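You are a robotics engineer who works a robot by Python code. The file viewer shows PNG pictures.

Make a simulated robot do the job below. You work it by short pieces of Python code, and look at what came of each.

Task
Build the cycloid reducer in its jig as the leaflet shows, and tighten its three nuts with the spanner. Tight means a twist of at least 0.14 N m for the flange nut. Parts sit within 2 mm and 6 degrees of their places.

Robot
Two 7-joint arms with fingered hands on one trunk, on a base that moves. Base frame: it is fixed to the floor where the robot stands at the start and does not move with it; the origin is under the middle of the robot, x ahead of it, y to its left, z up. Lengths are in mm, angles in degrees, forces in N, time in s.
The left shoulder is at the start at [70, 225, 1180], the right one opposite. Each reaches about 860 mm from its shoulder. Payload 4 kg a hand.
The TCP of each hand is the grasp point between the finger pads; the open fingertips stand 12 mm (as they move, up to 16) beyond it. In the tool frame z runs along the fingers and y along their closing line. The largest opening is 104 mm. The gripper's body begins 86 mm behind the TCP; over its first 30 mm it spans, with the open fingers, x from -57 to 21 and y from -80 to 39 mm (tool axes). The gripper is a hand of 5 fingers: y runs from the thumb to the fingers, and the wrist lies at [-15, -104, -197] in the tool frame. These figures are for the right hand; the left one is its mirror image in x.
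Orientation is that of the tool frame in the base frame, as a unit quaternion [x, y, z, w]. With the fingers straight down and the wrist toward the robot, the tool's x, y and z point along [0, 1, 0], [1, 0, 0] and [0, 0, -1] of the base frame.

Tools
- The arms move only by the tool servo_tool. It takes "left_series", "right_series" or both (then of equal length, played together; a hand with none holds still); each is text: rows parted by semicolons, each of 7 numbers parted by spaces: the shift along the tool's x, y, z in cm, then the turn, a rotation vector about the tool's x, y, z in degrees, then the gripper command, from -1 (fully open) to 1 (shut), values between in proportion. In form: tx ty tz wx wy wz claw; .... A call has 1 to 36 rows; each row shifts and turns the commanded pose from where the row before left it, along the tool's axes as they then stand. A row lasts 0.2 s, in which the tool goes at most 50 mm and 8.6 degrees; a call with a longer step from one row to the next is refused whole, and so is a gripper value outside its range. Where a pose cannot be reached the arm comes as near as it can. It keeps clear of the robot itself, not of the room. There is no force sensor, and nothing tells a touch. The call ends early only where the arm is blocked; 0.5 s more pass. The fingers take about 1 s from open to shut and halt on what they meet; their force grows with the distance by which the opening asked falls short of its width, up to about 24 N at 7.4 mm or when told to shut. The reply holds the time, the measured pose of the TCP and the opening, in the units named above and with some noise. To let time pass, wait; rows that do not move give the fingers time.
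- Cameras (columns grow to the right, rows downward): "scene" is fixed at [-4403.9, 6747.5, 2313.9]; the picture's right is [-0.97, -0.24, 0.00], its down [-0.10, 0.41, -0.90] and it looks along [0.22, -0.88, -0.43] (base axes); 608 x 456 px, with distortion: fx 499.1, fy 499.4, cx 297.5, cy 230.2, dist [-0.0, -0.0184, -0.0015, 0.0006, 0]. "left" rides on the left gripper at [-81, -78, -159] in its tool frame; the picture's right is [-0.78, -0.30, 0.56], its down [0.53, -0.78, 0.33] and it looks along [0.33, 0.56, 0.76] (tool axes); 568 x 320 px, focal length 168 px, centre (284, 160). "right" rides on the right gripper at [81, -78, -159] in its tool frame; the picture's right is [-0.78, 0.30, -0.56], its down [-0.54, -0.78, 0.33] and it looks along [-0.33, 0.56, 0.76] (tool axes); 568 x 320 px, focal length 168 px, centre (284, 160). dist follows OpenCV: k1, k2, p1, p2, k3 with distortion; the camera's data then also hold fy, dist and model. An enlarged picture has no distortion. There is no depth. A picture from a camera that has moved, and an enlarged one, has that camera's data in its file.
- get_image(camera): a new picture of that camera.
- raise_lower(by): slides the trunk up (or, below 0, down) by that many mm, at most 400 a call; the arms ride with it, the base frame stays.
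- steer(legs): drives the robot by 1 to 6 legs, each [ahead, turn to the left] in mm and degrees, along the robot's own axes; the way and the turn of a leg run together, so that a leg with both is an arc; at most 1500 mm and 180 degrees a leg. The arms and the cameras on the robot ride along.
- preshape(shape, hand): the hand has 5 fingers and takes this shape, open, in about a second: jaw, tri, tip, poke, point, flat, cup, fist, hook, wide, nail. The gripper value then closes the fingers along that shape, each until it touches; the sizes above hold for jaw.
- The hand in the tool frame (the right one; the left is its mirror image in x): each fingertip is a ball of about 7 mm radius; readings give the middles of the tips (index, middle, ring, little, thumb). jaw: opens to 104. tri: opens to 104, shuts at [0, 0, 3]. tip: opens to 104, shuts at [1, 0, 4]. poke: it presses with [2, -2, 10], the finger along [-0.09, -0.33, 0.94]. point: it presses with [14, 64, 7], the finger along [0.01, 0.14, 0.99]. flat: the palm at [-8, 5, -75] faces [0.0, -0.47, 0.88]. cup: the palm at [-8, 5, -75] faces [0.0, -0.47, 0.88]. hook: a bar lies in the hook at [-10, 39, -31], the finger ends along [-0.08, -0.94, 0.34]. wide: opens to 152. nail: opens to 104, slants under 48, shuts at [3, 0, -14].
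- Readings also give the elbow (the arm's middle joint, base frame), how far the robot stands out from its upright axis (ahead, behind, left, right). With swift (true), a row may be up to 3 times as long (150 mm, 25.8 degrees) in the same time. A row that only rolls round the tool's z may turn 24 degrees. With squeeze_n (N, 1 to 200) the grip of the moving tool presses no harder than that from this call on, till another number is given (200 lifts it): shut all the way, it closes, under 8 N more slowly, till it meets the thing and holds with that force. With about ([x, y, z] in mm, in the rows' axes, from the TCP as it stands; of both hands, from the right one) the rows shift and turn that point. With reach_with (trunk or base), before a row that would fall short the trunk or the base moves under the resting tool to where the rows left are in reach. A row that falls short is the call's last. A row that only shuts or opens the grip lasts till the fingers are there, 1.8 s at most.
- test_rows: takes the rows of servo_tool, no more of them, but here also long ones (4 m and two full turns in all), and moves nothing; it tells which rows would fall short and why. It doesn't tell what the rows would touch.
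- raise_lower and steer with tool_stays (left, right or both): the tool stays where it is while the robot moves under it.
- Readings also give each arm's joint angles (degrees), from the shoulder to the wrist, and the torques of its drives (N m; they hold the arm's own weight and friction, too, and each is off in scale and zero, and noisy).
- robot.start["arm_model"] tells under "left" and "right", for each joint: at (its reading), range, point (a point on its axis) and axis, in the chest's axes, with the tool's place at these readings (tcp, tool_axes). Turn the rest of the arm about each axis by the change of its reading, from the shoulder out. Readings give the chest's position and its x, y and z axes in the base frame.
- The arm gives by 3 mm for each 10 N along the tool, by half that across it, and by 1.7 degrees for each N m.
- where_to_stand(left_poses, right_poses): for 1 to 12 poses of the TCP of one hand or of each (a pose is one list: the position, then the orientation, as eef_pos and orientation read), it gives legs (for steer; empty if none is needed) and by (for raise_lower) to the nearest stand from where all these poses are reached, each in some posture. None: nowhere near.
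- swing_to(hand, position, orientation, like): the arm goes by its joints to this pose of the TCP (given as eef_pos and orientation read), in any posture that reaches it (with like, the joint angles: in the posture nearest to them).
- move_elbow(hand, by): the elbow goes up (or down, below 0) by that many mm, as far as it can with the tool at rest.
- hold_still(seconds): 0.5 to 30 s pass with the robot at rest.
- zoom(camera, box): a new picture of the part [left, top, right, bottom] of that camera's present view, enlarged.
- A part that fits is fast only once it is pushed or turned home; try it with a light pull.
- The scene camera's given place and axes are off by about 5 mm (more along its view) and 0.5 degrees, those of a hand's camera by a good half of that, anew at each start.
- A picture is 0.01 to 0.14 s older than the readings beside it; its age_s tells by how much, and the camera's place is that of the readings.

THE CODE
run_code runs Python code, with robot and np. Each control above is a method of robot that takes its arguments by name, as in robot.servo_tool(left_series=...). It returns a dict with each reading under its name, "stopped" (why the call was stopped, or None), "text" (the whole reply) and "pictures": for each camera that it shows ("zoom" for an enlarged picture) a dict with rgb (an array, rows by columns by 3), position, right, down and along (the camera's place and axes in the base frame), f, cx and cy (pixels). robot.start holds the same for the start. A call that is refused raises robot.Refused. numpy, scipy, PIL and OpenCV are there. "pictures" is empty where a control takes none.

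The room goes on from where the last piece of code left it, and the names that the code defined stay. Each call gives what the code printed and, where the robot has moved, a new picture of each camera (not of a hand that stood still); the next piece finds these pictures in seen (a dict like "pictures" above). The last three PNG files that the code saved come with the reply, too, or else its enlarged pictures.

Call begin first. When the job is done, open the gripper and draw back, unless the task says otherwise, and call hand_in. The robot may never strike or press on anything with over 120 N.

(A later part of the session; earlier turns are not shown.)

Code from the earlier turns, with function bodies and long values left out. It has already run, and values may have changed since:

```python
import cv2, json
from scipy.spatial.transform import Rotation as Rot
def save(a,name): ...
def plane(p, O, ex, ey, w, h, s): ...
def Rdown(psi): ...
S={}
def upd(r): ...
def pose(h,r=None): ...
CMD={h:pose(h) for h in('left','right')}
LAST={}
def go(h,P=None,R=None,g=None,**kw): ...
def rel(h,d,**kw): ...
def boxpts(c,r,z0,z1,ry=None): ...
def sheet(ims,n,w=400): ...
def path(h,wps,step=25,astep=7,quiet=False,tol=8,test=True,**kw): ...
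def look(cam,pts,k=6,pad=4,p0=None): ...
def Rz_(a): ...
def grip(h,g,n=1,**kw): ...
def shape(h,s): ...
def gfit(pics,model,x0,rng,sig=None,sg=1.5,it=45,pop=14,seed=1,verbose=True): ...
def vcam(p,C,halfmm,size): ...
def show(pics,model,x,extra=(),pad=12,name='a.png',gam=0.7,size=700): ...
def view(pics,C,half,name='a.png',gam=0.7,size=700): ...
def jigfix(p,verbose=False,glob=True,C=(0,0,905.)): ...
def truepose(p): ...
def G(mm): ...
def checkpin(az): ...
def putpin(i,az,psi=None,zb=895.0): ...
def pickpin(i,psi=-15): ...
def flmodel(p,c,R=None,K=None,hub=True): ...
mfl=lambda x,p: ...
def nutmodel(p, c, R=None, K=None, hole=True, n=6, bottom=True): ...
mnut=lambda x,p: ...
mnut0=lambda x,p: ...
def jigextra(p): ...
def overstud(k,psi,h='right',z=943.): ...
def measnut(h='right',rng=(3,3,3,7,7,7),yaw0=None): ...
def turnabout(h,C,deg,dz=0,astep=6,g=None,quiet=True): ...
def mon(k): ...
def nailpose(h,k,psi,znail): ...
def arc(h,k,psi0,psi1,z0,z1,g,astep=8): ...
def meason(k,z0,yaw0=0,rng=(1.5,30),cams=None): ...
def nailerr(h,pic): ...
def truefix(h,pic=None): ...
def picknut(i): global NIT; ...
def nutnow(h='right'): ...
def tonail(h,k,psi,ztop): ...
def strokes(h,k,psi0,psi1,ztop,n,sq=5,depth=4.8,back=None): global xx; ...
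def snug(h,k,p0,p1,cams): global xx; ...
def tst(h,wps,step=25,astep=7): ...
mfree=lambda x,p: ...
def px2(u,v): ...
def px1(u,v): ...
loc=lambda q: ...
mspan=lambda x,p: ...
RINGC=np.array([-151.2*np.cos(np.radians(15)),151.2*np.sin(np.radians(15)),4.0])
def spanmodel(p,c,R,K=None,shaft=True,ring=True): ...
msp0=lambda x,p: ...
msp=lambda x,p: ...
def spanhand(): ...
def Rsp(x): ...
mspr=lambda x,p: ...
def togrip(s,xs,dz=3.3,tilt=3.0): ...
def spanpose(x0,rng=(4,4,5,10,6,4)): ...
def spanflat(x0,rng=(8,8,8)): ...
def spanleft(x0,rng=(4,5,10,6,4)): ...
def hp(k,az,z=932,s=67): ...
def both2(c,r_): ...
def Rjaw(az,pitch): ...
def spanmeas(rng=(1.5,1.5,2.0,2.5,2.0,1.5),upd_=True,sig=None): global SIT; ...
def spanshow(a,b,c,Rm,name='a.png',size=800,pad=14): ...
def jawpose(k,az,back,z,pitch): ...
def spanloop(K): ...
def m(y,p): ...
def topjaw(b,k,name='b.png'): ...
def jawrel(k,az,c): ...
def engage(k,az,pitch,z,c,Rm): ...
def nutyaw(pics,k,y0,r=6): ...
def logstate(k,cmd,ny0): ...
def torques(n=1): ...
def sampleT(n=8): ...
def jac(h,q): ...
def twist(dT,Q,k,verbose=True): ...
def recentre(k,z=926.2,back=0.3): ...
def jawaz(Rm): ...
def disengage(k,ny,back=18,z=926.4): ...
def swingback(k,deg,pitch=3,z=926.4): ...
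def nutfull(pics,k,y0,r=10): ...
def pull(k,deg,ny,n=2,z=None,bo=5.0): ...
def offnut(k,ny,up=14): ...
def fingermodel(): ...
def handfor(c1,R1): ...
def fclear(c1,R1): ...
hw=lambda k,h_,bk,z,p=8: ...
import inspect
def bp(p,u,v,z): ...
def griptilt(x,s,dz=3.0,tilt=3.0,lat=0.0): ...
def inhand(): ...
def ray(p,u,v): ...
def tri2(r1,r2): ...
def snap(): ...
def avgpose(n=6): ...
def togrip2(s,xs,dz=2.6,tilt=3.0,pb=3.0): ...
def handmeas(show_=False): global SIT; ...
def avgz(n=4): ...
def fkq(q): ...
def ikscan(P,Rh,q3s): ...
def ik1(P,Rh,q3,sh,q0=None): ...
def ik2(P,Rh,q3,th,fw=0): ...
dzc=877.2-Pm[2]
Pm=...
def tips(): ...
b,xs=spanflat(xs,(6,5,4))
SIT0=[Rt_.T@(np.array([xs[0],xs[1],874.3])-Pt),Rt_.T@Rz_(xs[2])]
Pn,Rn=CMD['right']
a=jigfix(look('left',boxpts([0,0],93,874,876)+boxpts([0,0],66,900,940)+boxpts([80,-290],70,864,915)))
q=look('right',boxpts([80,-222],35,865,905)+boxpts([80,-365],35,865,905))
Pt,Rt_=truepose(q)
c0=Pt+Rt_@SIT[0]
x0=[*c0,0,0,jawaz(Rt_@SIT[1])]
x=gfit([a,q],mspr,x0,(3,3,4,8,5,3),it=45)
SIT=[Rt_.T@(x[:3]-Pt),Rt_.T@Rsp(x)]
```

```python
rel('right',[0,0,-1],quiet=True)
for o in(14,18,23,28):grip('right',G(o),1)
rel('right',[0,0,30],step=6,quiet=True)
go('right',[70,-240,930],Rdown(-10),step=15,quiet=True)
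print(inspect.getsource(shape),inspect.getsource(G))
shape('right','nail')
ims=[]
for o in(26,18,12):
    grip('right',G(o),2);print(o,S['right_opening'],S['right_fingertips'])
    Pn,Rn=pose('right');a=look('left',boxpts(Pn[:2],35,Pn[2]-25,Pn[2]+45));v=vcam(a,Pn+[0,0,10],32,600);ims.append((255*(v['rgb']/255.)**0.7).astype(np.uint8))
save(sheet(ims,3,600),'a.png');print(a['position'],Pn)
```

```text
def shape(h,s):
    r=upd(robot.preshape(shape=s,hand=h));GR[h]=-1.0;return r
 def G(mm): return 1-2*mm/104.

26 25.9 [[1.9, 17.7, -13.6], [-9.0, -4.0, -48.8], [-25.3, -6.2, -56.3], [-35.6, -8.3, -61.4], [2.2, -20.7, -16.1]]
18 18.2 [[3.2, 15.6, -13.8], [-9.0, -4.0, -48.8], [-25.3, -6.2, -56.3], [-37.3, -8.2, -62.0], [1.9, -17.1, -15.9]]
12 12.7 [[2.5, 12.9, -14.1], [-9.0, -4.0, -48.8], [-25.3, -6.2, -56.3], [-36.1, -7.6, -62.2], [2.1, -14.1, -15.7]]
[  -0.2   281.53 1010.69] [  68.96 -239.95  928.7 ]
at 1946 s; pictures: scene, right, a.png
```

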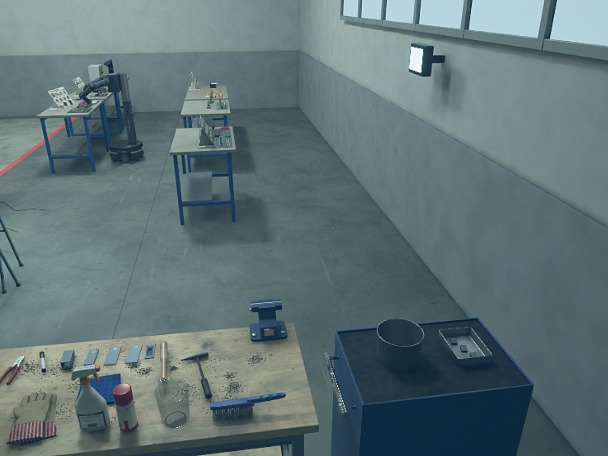

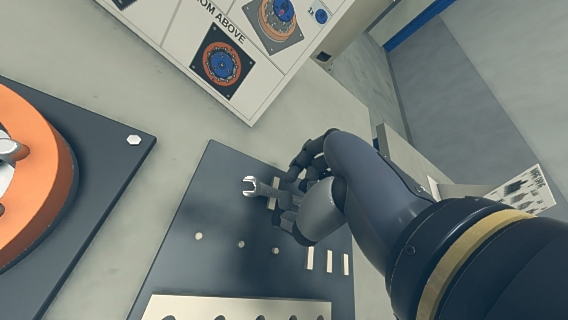

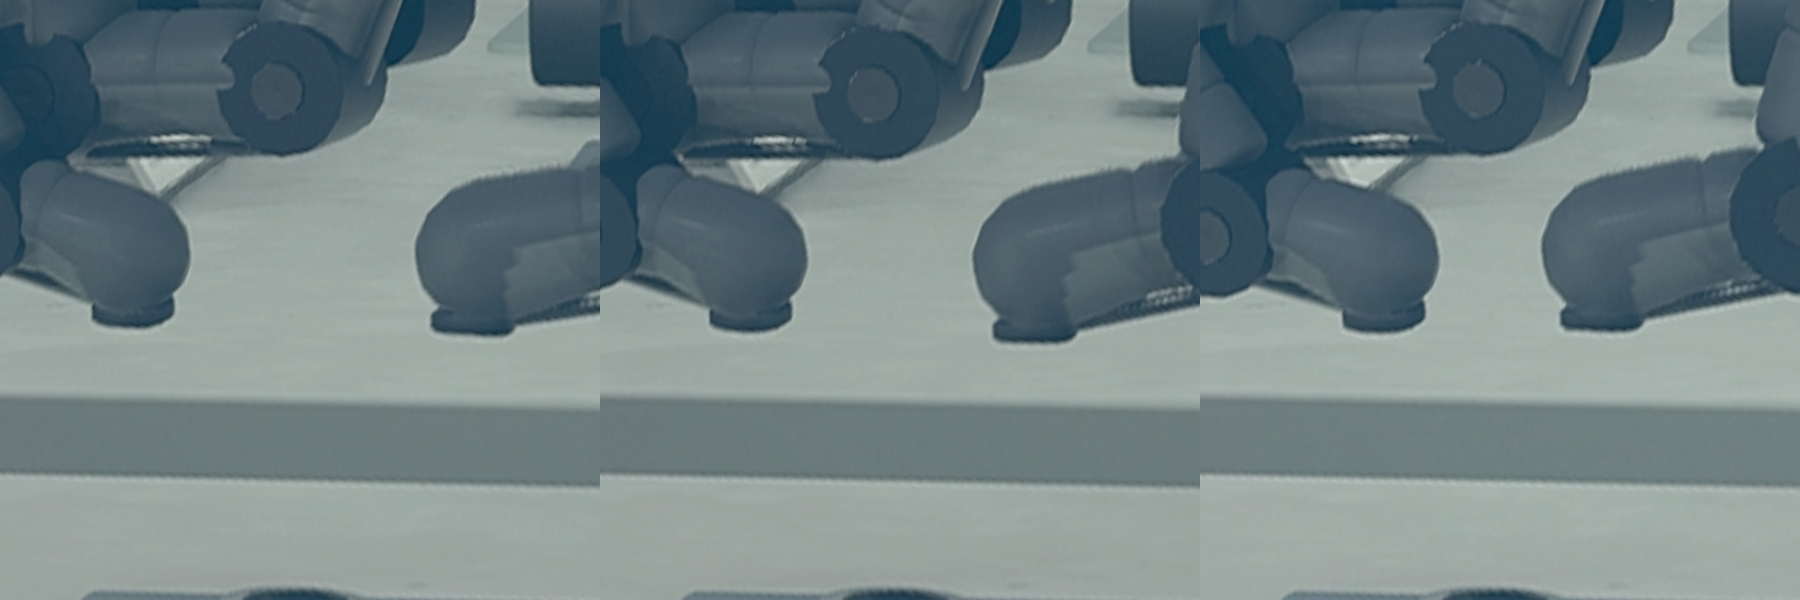

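```python
grip('right',G(26),1)
go('right',[83,-289,885],Rdown(0),step=12,quiet=True)
NP=np.array([2.3,-0.8,-15.0])   # middle between the pads, tool frame
def tonail(s,xs,dz=0.8,first=True,n=2):
    for i in range(n):
        bb,xs=spanflat(xs,(6,6,5) if(i==0 and first) else(3,3,2));Pt,Rt_=truepose(bb)
        gp=np.array([xs[0],xs[1],874.3])+Rz_(xs[2]+165)@[s,0,0];Rm=Rdown(xs[2]-105)
        d=gp-[0,0,dz-(3 if(i==0 and first) else 0)]-Rm@NP-Pt;print(gp,d)
        go('right',CMD['right'][0]+d,Rm,step=3,astep=2,quiet=True)
    return xs
xs=tonail(68,[83,-219,105]);Pm=avgz(3);print(Pm,CMD['right'][0])
a=jigfix(look('left',boxpts([0,0],93,874,876)+boxpts([0,0],66,900,940)+boxpts([80,-290],70,864,915)))
q=look('right',boxpts([80,-222],35,865,905)+boxpts([80,-365],35,865,905));view([a,q],Pm+[0,0,15],36,size=900)
```

```text
global [  78.51 -218.13  107.8 ] score 0.65
fit [  78.52 -218.06  107.66] inl 98/156 med 0.52
[  81.67 -285.99  874.3 ] [  0.4    1.34 -22.81]
global [  79.48 -217.53  107.42] score 0.61
fit [  79.44 -217.52  107.43] inl 80/156 med 0.65
[  82.32 -285.46  874.3 ] [-1.25 -0.05 -1.87]
z [858.8 858.8 858.8]
[  82.65 -289.3   858.82] [  82.47 -287.86  859.24]
at 1952 s; pictures: scene, right, a.png
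```

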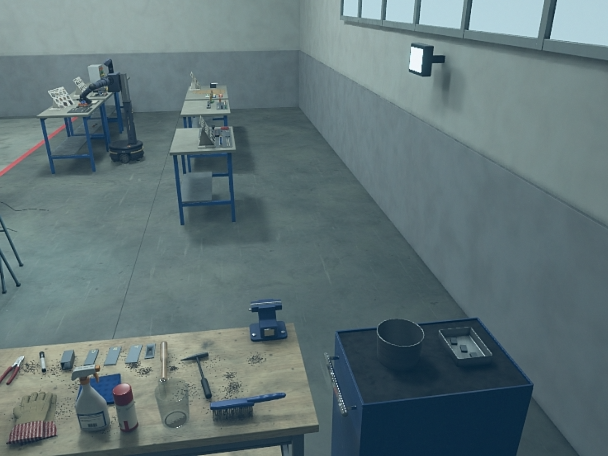

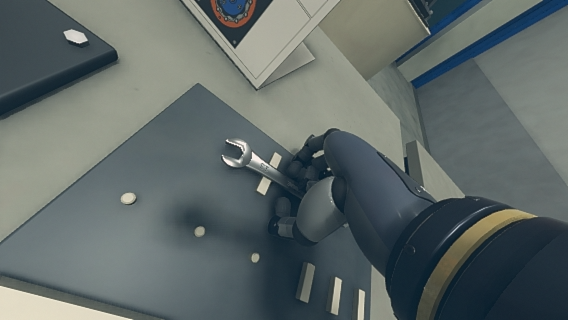

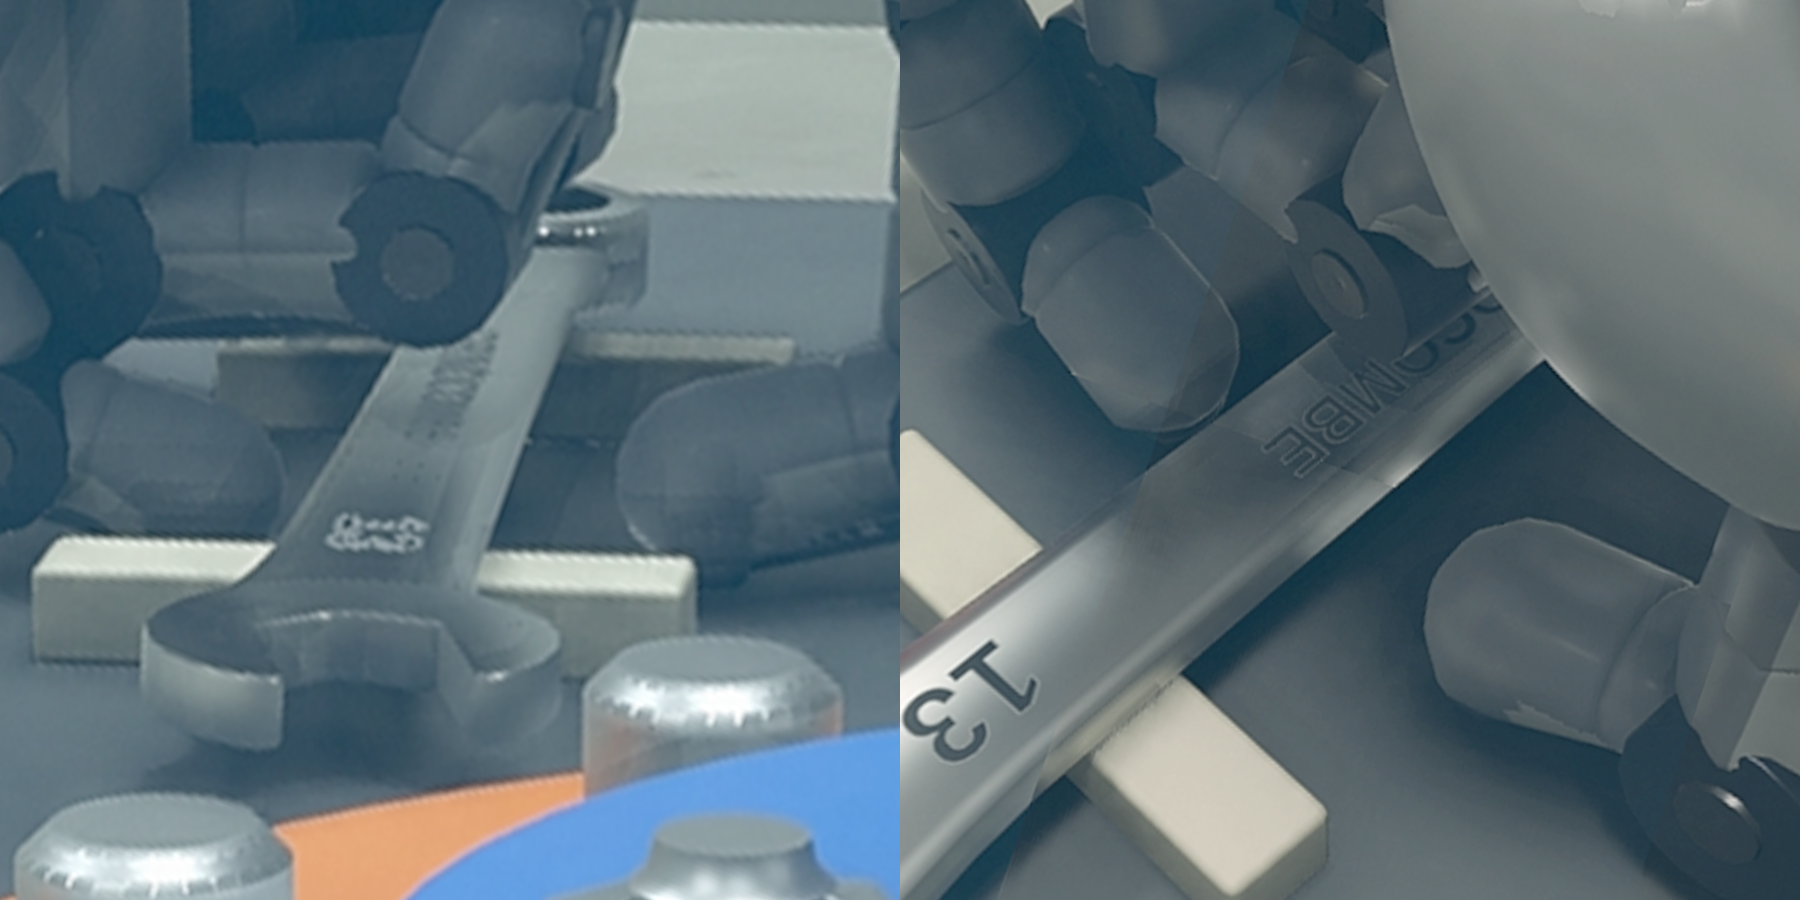

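```python
xs=gfit([q],msp0,xs,(3,3,2),it=25)
def alongview(q,xs,z,w=110,h=60,s=10):
    e1=Rz_(xs[2]+165)@[1,0,0];e2=Rz_(xs[2]+75)@[1,0,0];o=np.array([xs[0],xs[1],z])-10*e1-h/2*e2
    im=(255*(plane(q,o,e1,e2,w,h,s)/255.)**0.6).astype(np.uint8).copy()
    for k in range(0,100,10):cv2.line(im,((k+10)*s,0),((k+10)*s,25),(255,0,0),1);cv2.putText(im,str(k),((k+10)*s-8,42),0,0.5,(255,0,0),1)
    cv2.line(im,(78*s,50),(78*s,h*s),(0,255,0),1);return im
save(alongview(q,xs,873.0),'a.png')
```

```text
global [  79.45 -219.56  107.5 ] score 0.61
fit [  79.4  -219.52  107.46] inl 86/156 med 0.62
at 1952 s; pictures: a.png
```

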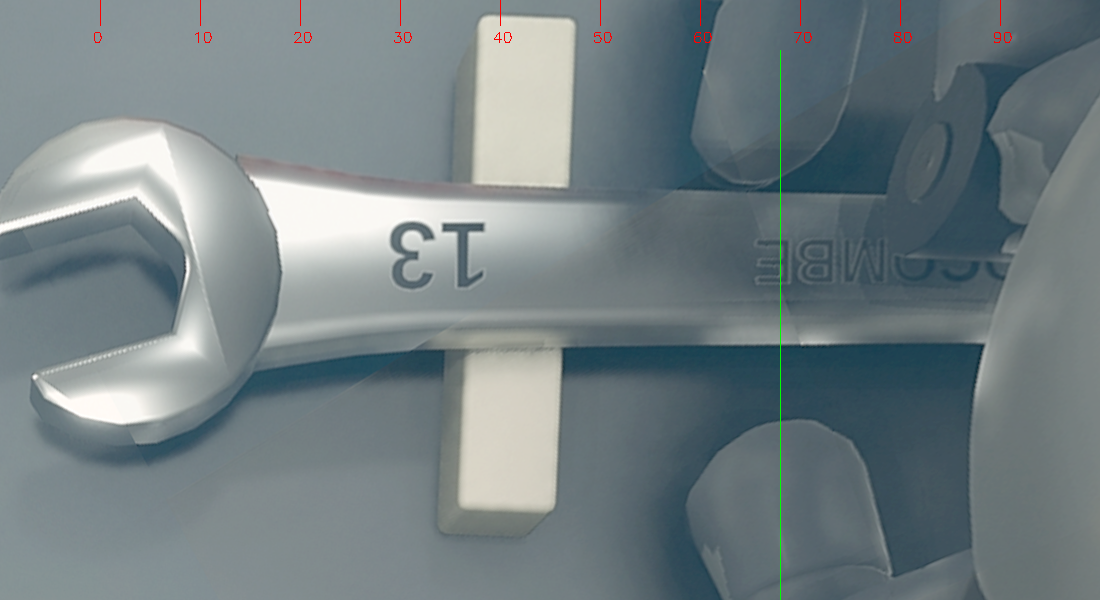

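```python
Pn,Rn=CMD['right'];rel('right',Rn@[-0.5,2.3,-0.5],quiet=True)
def tips2():
    t=np.array(S['right_fingertips']);print('open',S['right_opening'],'gap %.1f'%(t[0,1]-t[4,1]),t[[0,4]].tolist())
grip('right',G(20),1);tips2();grip('right',G(16),1);tips2()
grip('right',1,3,squeeze_n=6);tips2()
def twomeas(x0=None,rng=(2,2,2.5,8,5,3),pic=False):
    global SIT
    Pn,Rn=CMD['right'];c0=Pn+Rn@SIT[0];r0=c0+Rn@SIT[1]@RINGC
    a=jigfix(look('left',boxpts([0,0],93,874,876)+boxpts([0,0],66,900,940)+boxpts([80,-290],70,864,915)))
    q=look('right',boxpts(c0[:2],25,c0[2]-15,c0[2]+15)+boxpts(r0[:2],22,r0[2]-15,r0[2]+15));Pt,Rt_=truepose(q)
    c0=Pt+Rt_@SIT[0];R0=Rt_@SIT[1]
    m=lambda y,p:spanmodel(p,c0+y[:3],R0@Rz_(-15)@Rot.from_rotvec(np.radians(y[3:])).as_matrix()@Rz_(15))
    y=gfit([a,q],m,np.zeros(6),rng,it=40,verbose=False)
    c=c0+y[:3];Rm=R0@Rz_(-15)@Rot.from_rotvec(np.radians(y[3:])).as_matrix()@Rz_(15);SIT=[Rt_.T@(c-Pt),Rt_.T@Rm]
    print('t %.0f'%S['time_s'],'jaw',c.round(1),'inl %.2f'%LAST['inl'],'open',S['right_opening'],end='');inhand()
    if pic:show([a,q],m,y,size=800)
    return a,q,c,Rm
b,xs=spanflat(xs,(6,5,4));Pt,Rt_=truepose(b);print(LAST['inl'])
SIT=[Rt_.T@(np.array([xs[0],xs[1],874.3])-Pt),Rt_.T@Rz_(xs[2])];inhand()
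twomeas()
if S['right_opening']>8:
    rel('right',[0,0,8],step=3,quiet=True);twomeas(pic=True);tips2()
```

```text
open 20.1 gap 35.2 [[3.3, 16.6, -13.5], [2.3, -18.6, -15.4]]
open 16.0 gap 28.4 [[3.0, 13.7, -15.3], [2.2, -14.7, -16.5]]
open 3.5 gap 15.0 [[4.0, 6.1, -14.6], [2.6, -8.9, -17.1]]
global [  81.7  -220.73  109.9 ] score 0.35
fit [  82.31 -220.64  109.14] inl 31/156 med 0.60
Traceback (most recent call last):
  File "code254", line 18, in <module>
    b,xs=spanflat(xs,(6,5,4));Pt,Rt_=truepose(b);print(LAST['inl'])
         ~~~~~~~~^^^^^^^^^^^^
  File "code178", line 3, in spanflat
    x=gfit([b],msp0,x0,rng,it=35);assert LAST['inl']>0.25;return b,x
                                         ^^^^^^^^^^^^^^^^
AssertionError
at 1956 s; pictures: scene, right, 11331_zoom.png, 11332_zoom.png, 11333_zoom.png
```

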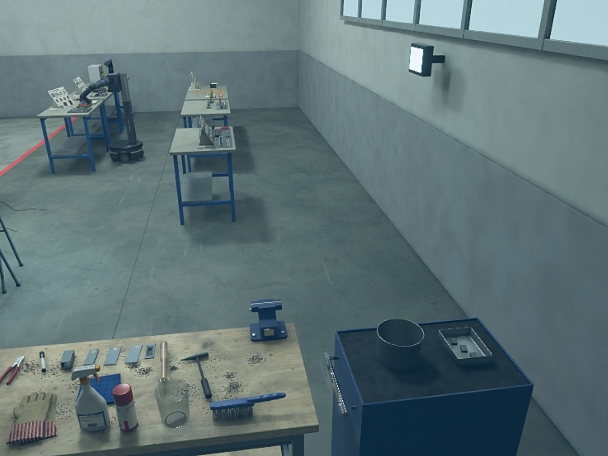

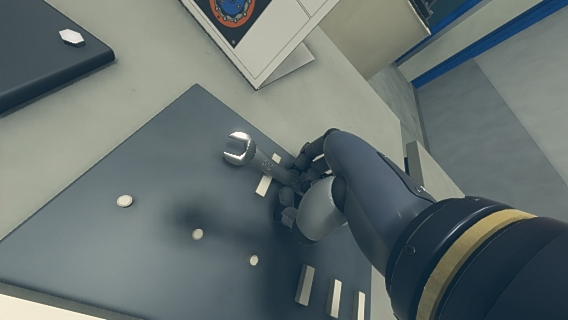

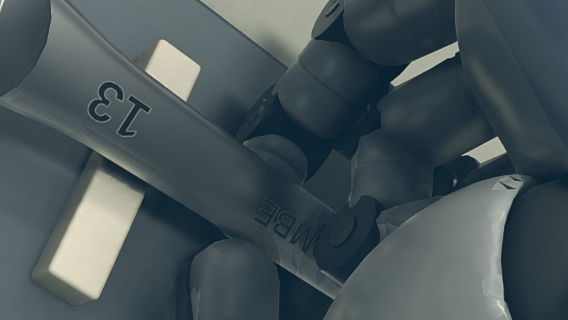

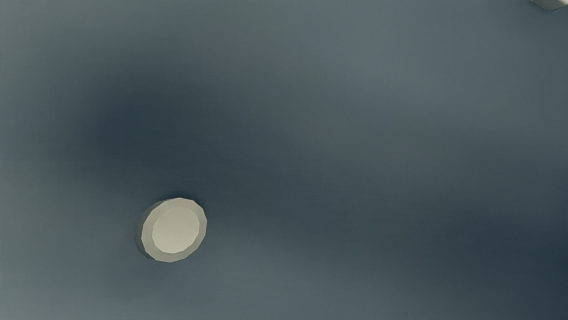

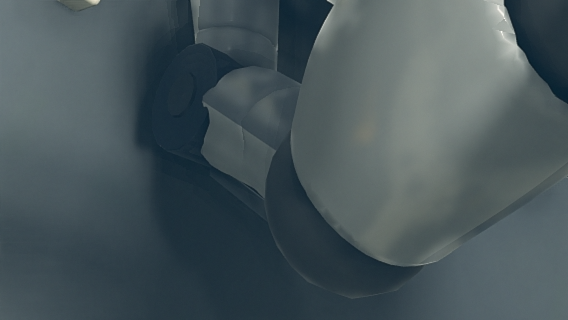

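```python
a=jigfix(look('left',boxpts([0,0],93,874,876)+boxpts([0,0],66,900,940)+boxpts([80,-290],70,864,915)))
q=look('right',boxpts([80,-222],35,865,905)+boxpts([80,-365],35,865,905));Pt,Rt_=truepose(q)
x=gfit([a,q],mspr,[80,-220,883,0,0,107],(6,4,7,45,8,5),it=80,pop=16);print(x,Pt,LAST['inl'])
SIT=[Rt_.T@(x[:3]-Pt),Rt_.T@Rsp(x)];inhand()
view([a,q],Pt+[0,0,18],40,size=900);show([a,q],mspr,x,name='b.png')
```

```text
global [  80.26 -218.17  884.88  -29.75   -7.91  111.69] score 0.42
fit [  80.26 -218.21  884.78  -30.12   -7.55  111.55] inl 152/376 med 0.68
[  80.26 -218.21  884.78  -30.12   -7.55  111.55] [  83.94 -288.8   858.58] 0.40425531914893614
  in hand: shaft pt [  3.48   4.17 -17.26] pitch -7.5 yaw -4.3 roll -29.8
at 1956 s; pictures: a.png, b.png
```

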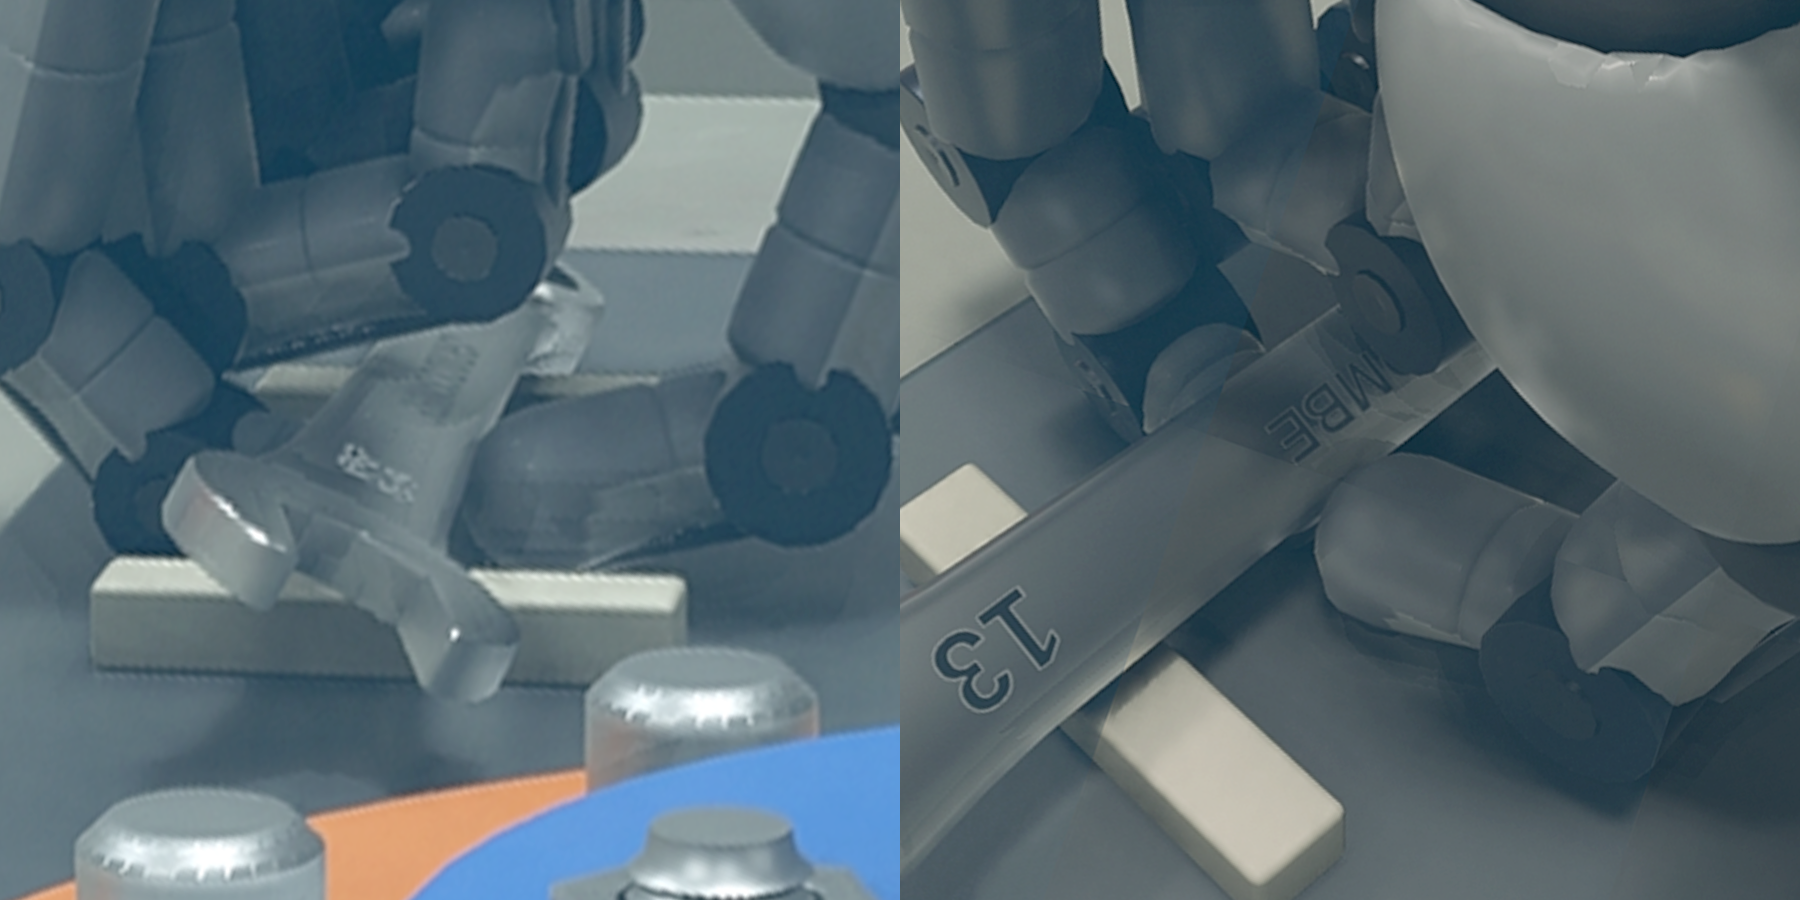

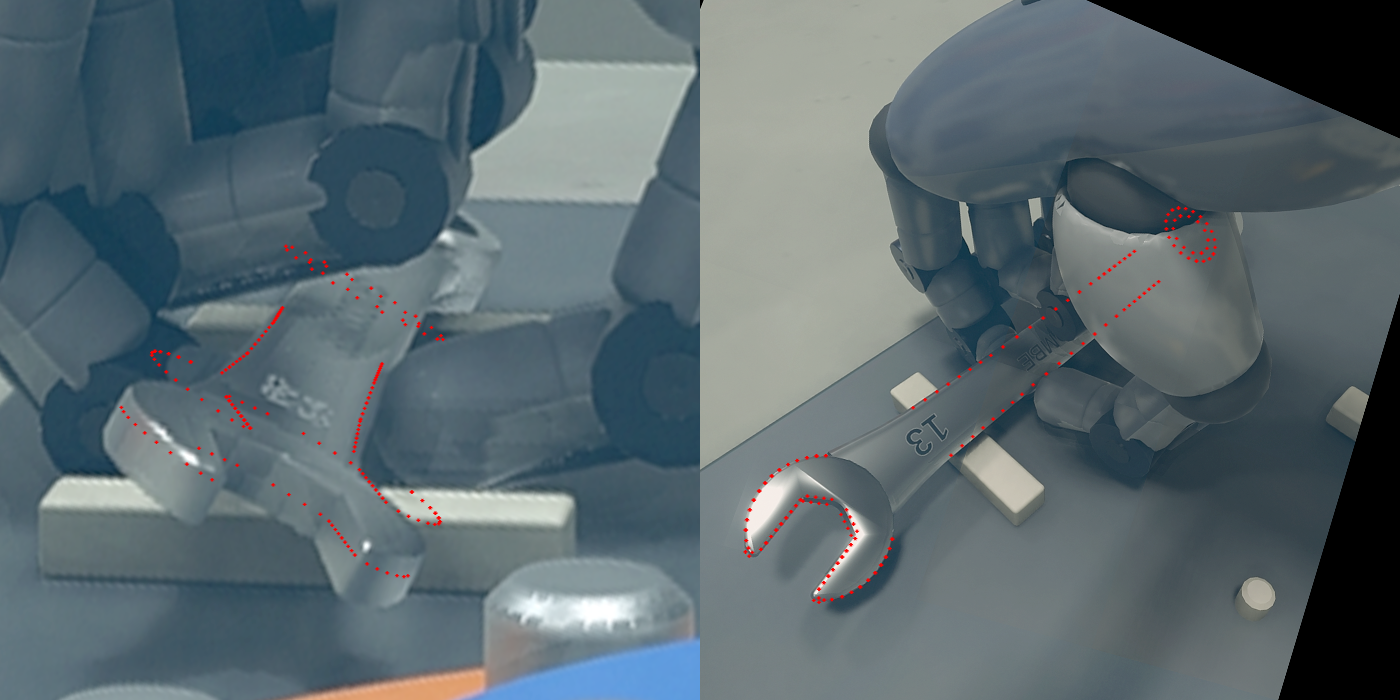

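```python
for o in(10,15,20,26):grip('right',G(o),1)
rel('right',[0,0,2],quiet=True)
b,xs=spanflat([80,-219,107],(7,5,5));print(LAST['inl'])
Pt,Rt_=truepose(b);go('right',CMD['right'][0],Rdown(xs[2]-105),quiet=True)
b,xs=spanflat(xs,(3,3,2));print(avgz(3))
a=jigfix(look('left',boxpts([0,0],93,874,876)+boxpts([0,0],66,900,940)+boxpts([80,-290],70,864,915)))
view([a],truepose(b)[0]+[0,0,15],30,size=800,name='b.png')
save(alongview(b,xs,875.0),'a.png')
```

```text
global [  86.33 -223.59  102.  ] score 0.20
fit [  86.09 -223.31  102.1 ] inl 22/156 med 0.78
Traceback (most recent call last):
  File "code256", line 3, in <module>
    b,xs=spanflat([80,-219,107],(7,5,5));print(LAST['inl'])
         ~~~~~~~~^^^^^^^^^^^^^^^^^^^^^^^
  File "code178", line 3, in spanflat
    x=gfit([b],msp0,x0,rng,it=35);assert LAST['inl']>0.25;return b,x
                                         ^^^^^^^^^^^^^^^^
AssertionError
at 1959 s; pictures: scene, right, 11372_zoom.png, 11373_zoom.png, 11374_zoom.png
```

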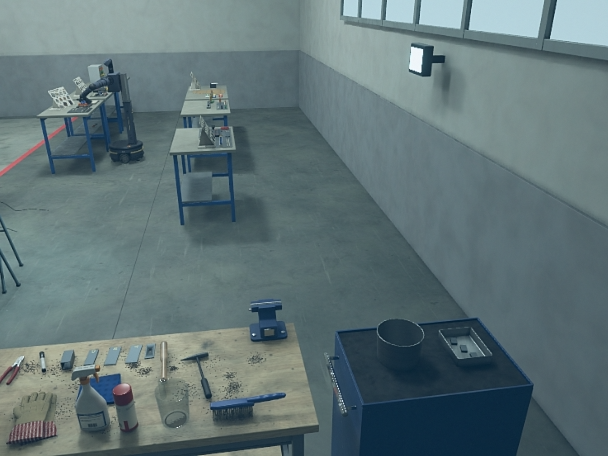

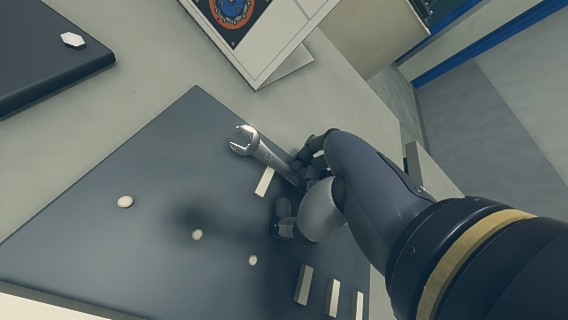

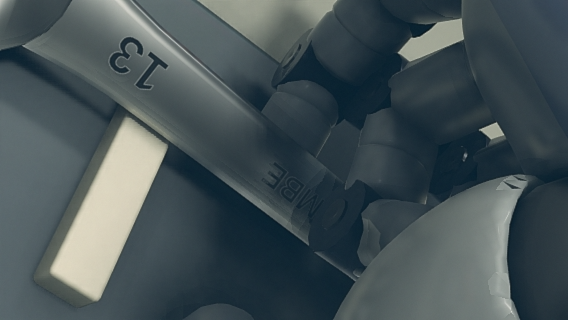

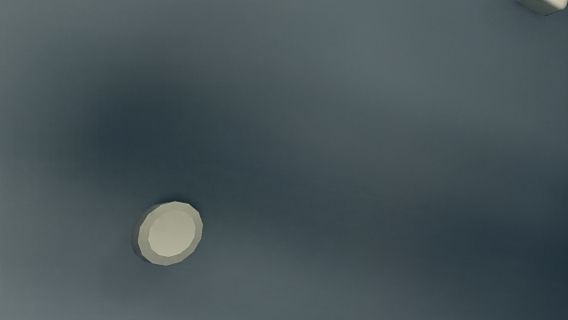

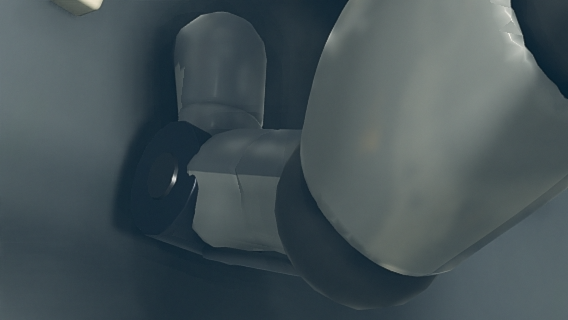

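```python
a=jigfix(look('left',boxpts([0,0],93,874,876)+boxpts([0,0],66,900,940)+boxpts([80,-290],70,864,915)))
q=look('right',boxpts([90,-222],40,865,905)+boxpts([80,-365],35,865,905));Pt,Rt_=truepose(q)
x=gfit([a,q],mspr,[96,-220,883,-15,-4,100],(10,5,7,25,6,8),it=90,pop=16);print(x,Pt,LAST['inl'],S['right_fingertips'])
SIT=[Rt_.T@(x[:3]-Pt),Rt_.T@Rsp(x)];inhand()
view([a,q],Pt+[5,0,18],45,size=900);show([a,q],mspr,x,name='b.png')
```

```text
global [  95.21 -218.67  879.69  -32.54   -4.04  105.69] score 0.42
fit [  95.09 -218.76  879.55  -30.77   -4.02  105.68] inl 158/376 med 0.51
[  95.09 -218.76  879.55  -30.77   -4.02  105.68] [  83.69 -288.76  860.18] 0.42021276595744683 [[1.6, 20.8, -12.8], [-9.3, -2.8, -46.9], [-25.5, -6.0, -55.4], [-35.4, -8.0, -61.7], [2.1, -21.8, -15.5]]
  in hand: shaft pt [  1.68  12.26 -14.63] pitch -4.0 yaw 1.6 roll -31.0
at 1959 s; pictures: a.png, b.png
```

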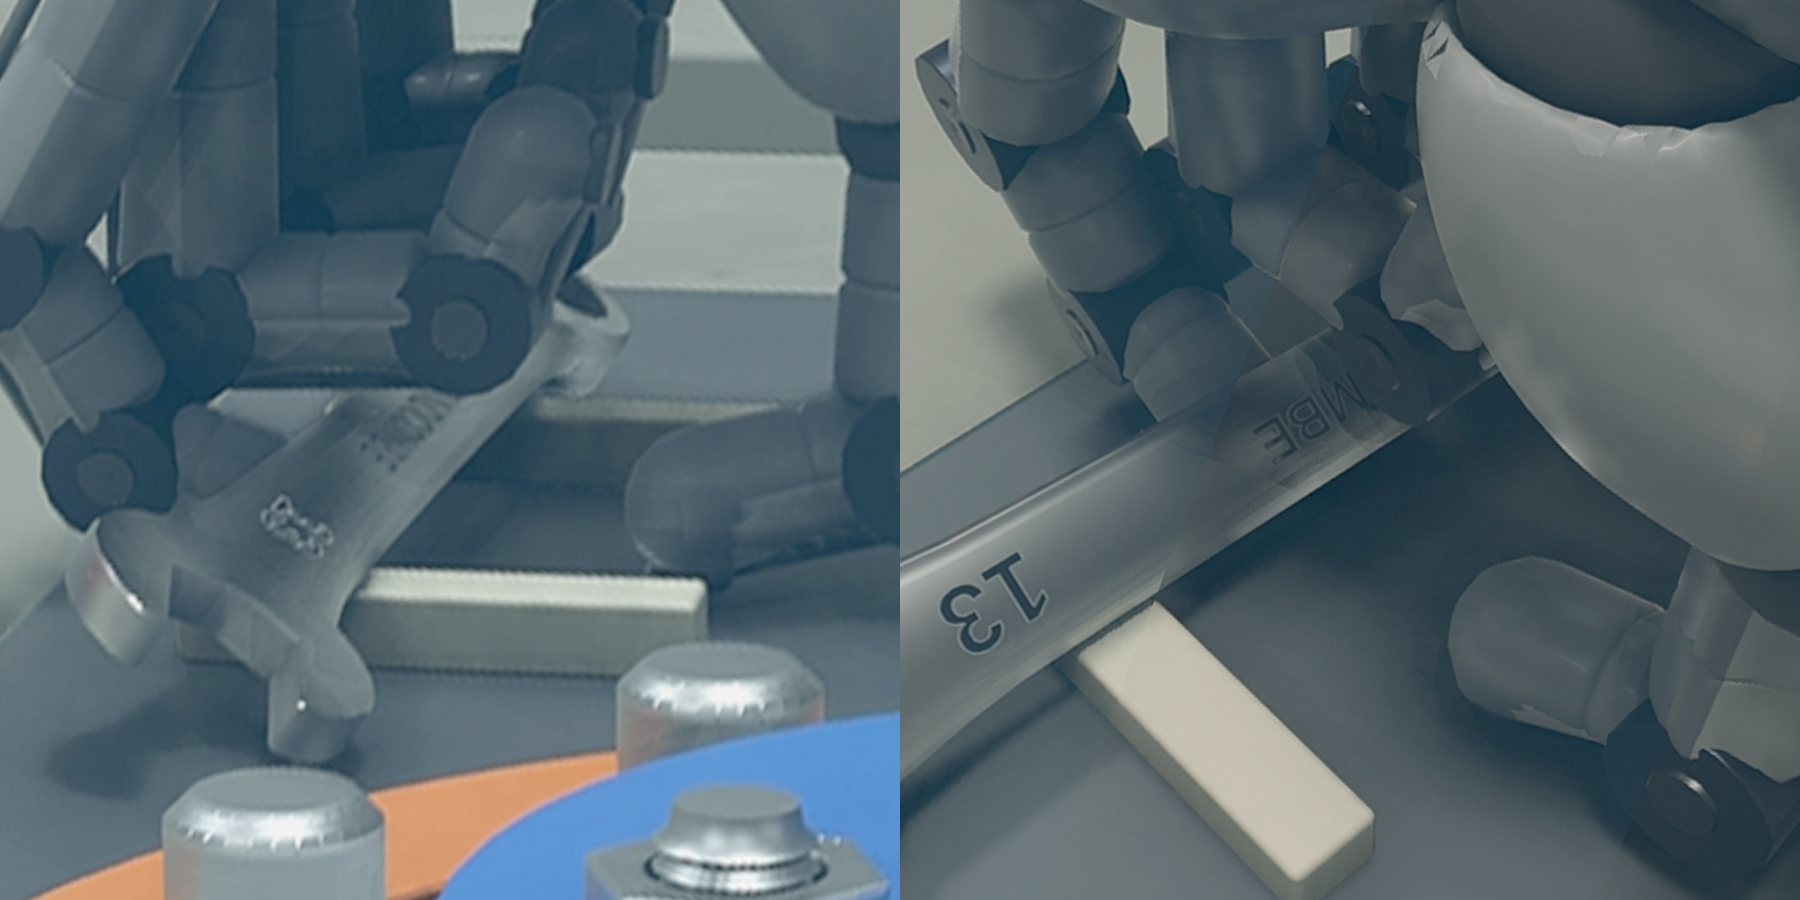

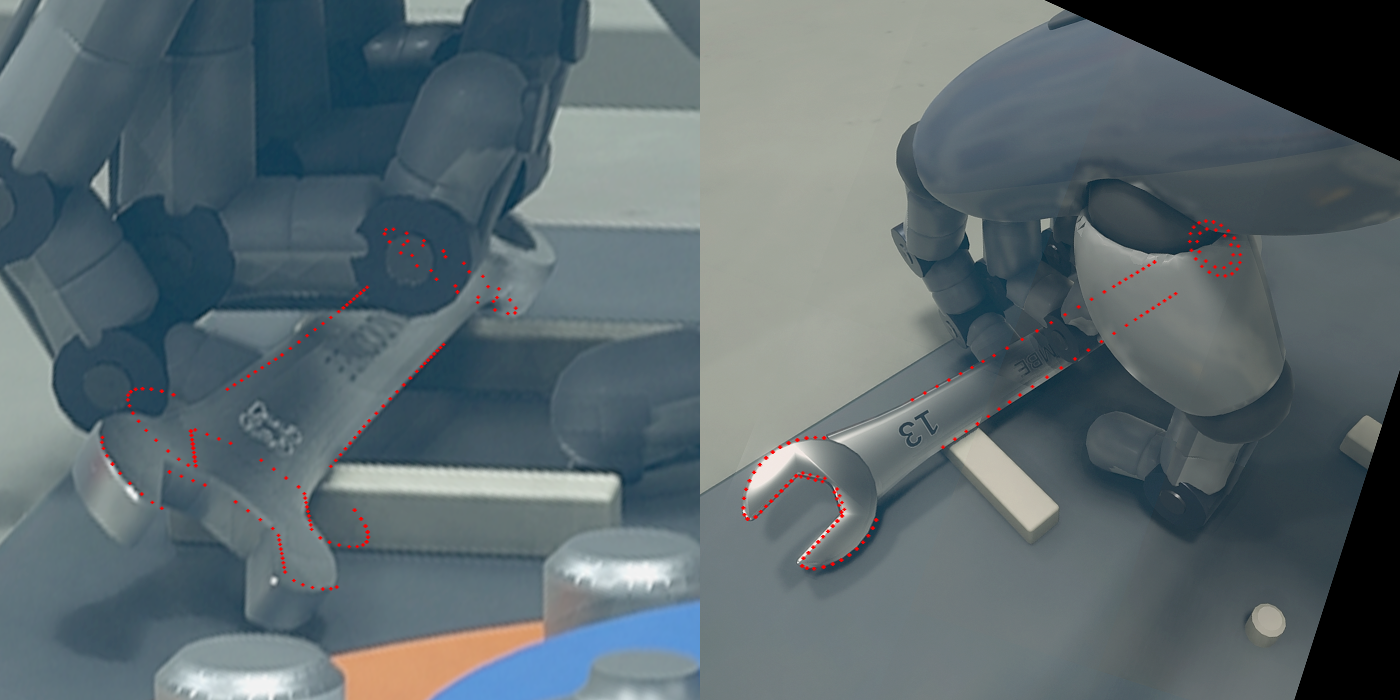

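```python
ims=[]
def snapL():
    a=look('left',boxpts([85,-280],60,864,915));v=vcam(a,[88,-280,878],42,600);ims.append((255*(v['rgb']/255.)**0.7).astype(np.uint8));return a
rel('right',[-12,0,0],step=3,quiet=True);snapL()
rel('right',[0,0,4.5],step=1.5,quiet=True);snapL()
rel('right',[6,0,0],step=3,quiet=True);snapL()
save(sheet(ims,3,600),'a.png')
```

```text
at 1962 s; pictures: scene, right, a.png
```

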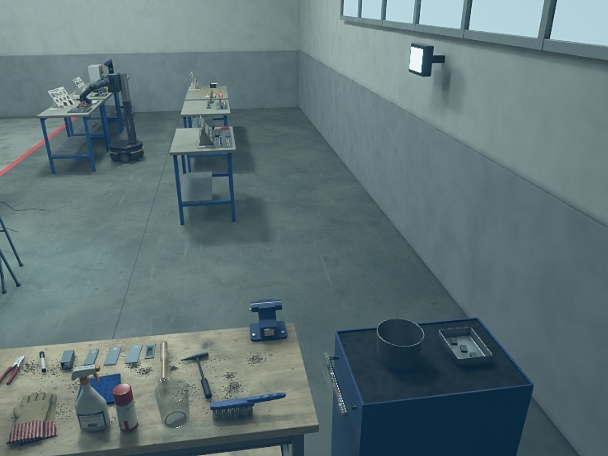

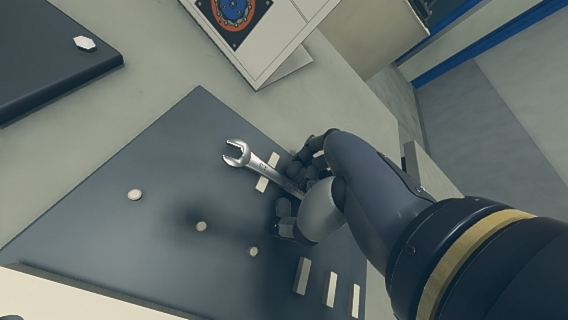

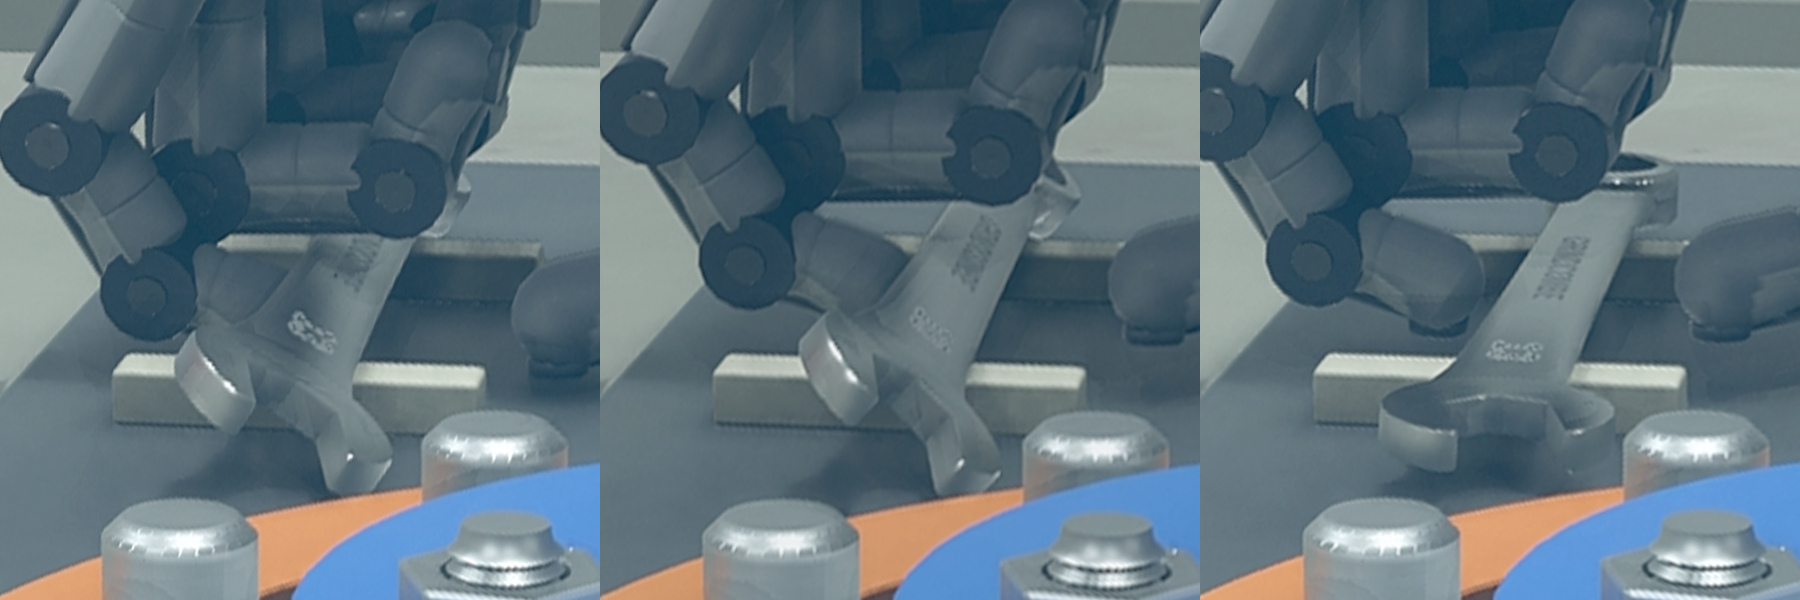

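```python
b,xs=spanflat([80,-219,105],(8,5,5));print(LAST['inl'])
NP=np.array([2.6,-3.0,-14.0])
xs=tonail(68,xs,dz=0.0,first=False);Pm=avgz(3)
dzc=860.4-Pm[2]
if abs(dzc)>0.3:rel('right',[0,0,dzc],quiet=True);Pm=avgz(3)
b,xs=spanflat(xs,(3,3,2));save(alongview(b,xs,874.3),'b.png')
ims=[]
def snapL(h=28):
    a=look('left',boxpts([85,-280],60,864,915));v=vcam(a,[pose('right')[0][0]-2,-286,878],h,600);ims.append((255*(v['rgb']/255.)**0.7).astype(np.uint8));return a
snapL();grip('right',G(21),1);tips2();snapL();grip('right',G(17.5),1);tips2();snapL()
save(sheet(ims,3,600),'a.png')
```

```text
global [  79.08 -220.5   106.62] score 0.61
fit [  79.03 -220.41  106.56] inl 80/156 med 0.68
0.5128205128205128
global [  79.08 -220.47  106.66] score 0.61
fit [  79.03 -220.41  106.56] inl 80/156 med 0.67
[  80.88 -288.38  874.3 ] [ 5.57 -1.37 -5.62]
global [  77.79 -218.2   106.62] score 0.63
fit [  77.74 -218.18  106.59] inl 86/156 med 0.59
[  79.63 -286.15  874.3 ] [-0.75  0.6   0.52]
z [860.3 860.3 860.3]
global [  77.77 -218.83  106.62] score 0.63
fit [  77.69 -218.78  106.58] inl 84/156 med 0.66
open 20.8 gap 33.9 [[2.9, 16.7, -13.8], [2.5, -17.2, -16.8]]
open 18.1 gap 34.0 [[2.9, 16.7, -13.8], [1.8, -17.3, -15.5]]
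at 1967 s; pictures: scene, right, b.png, a.png
```

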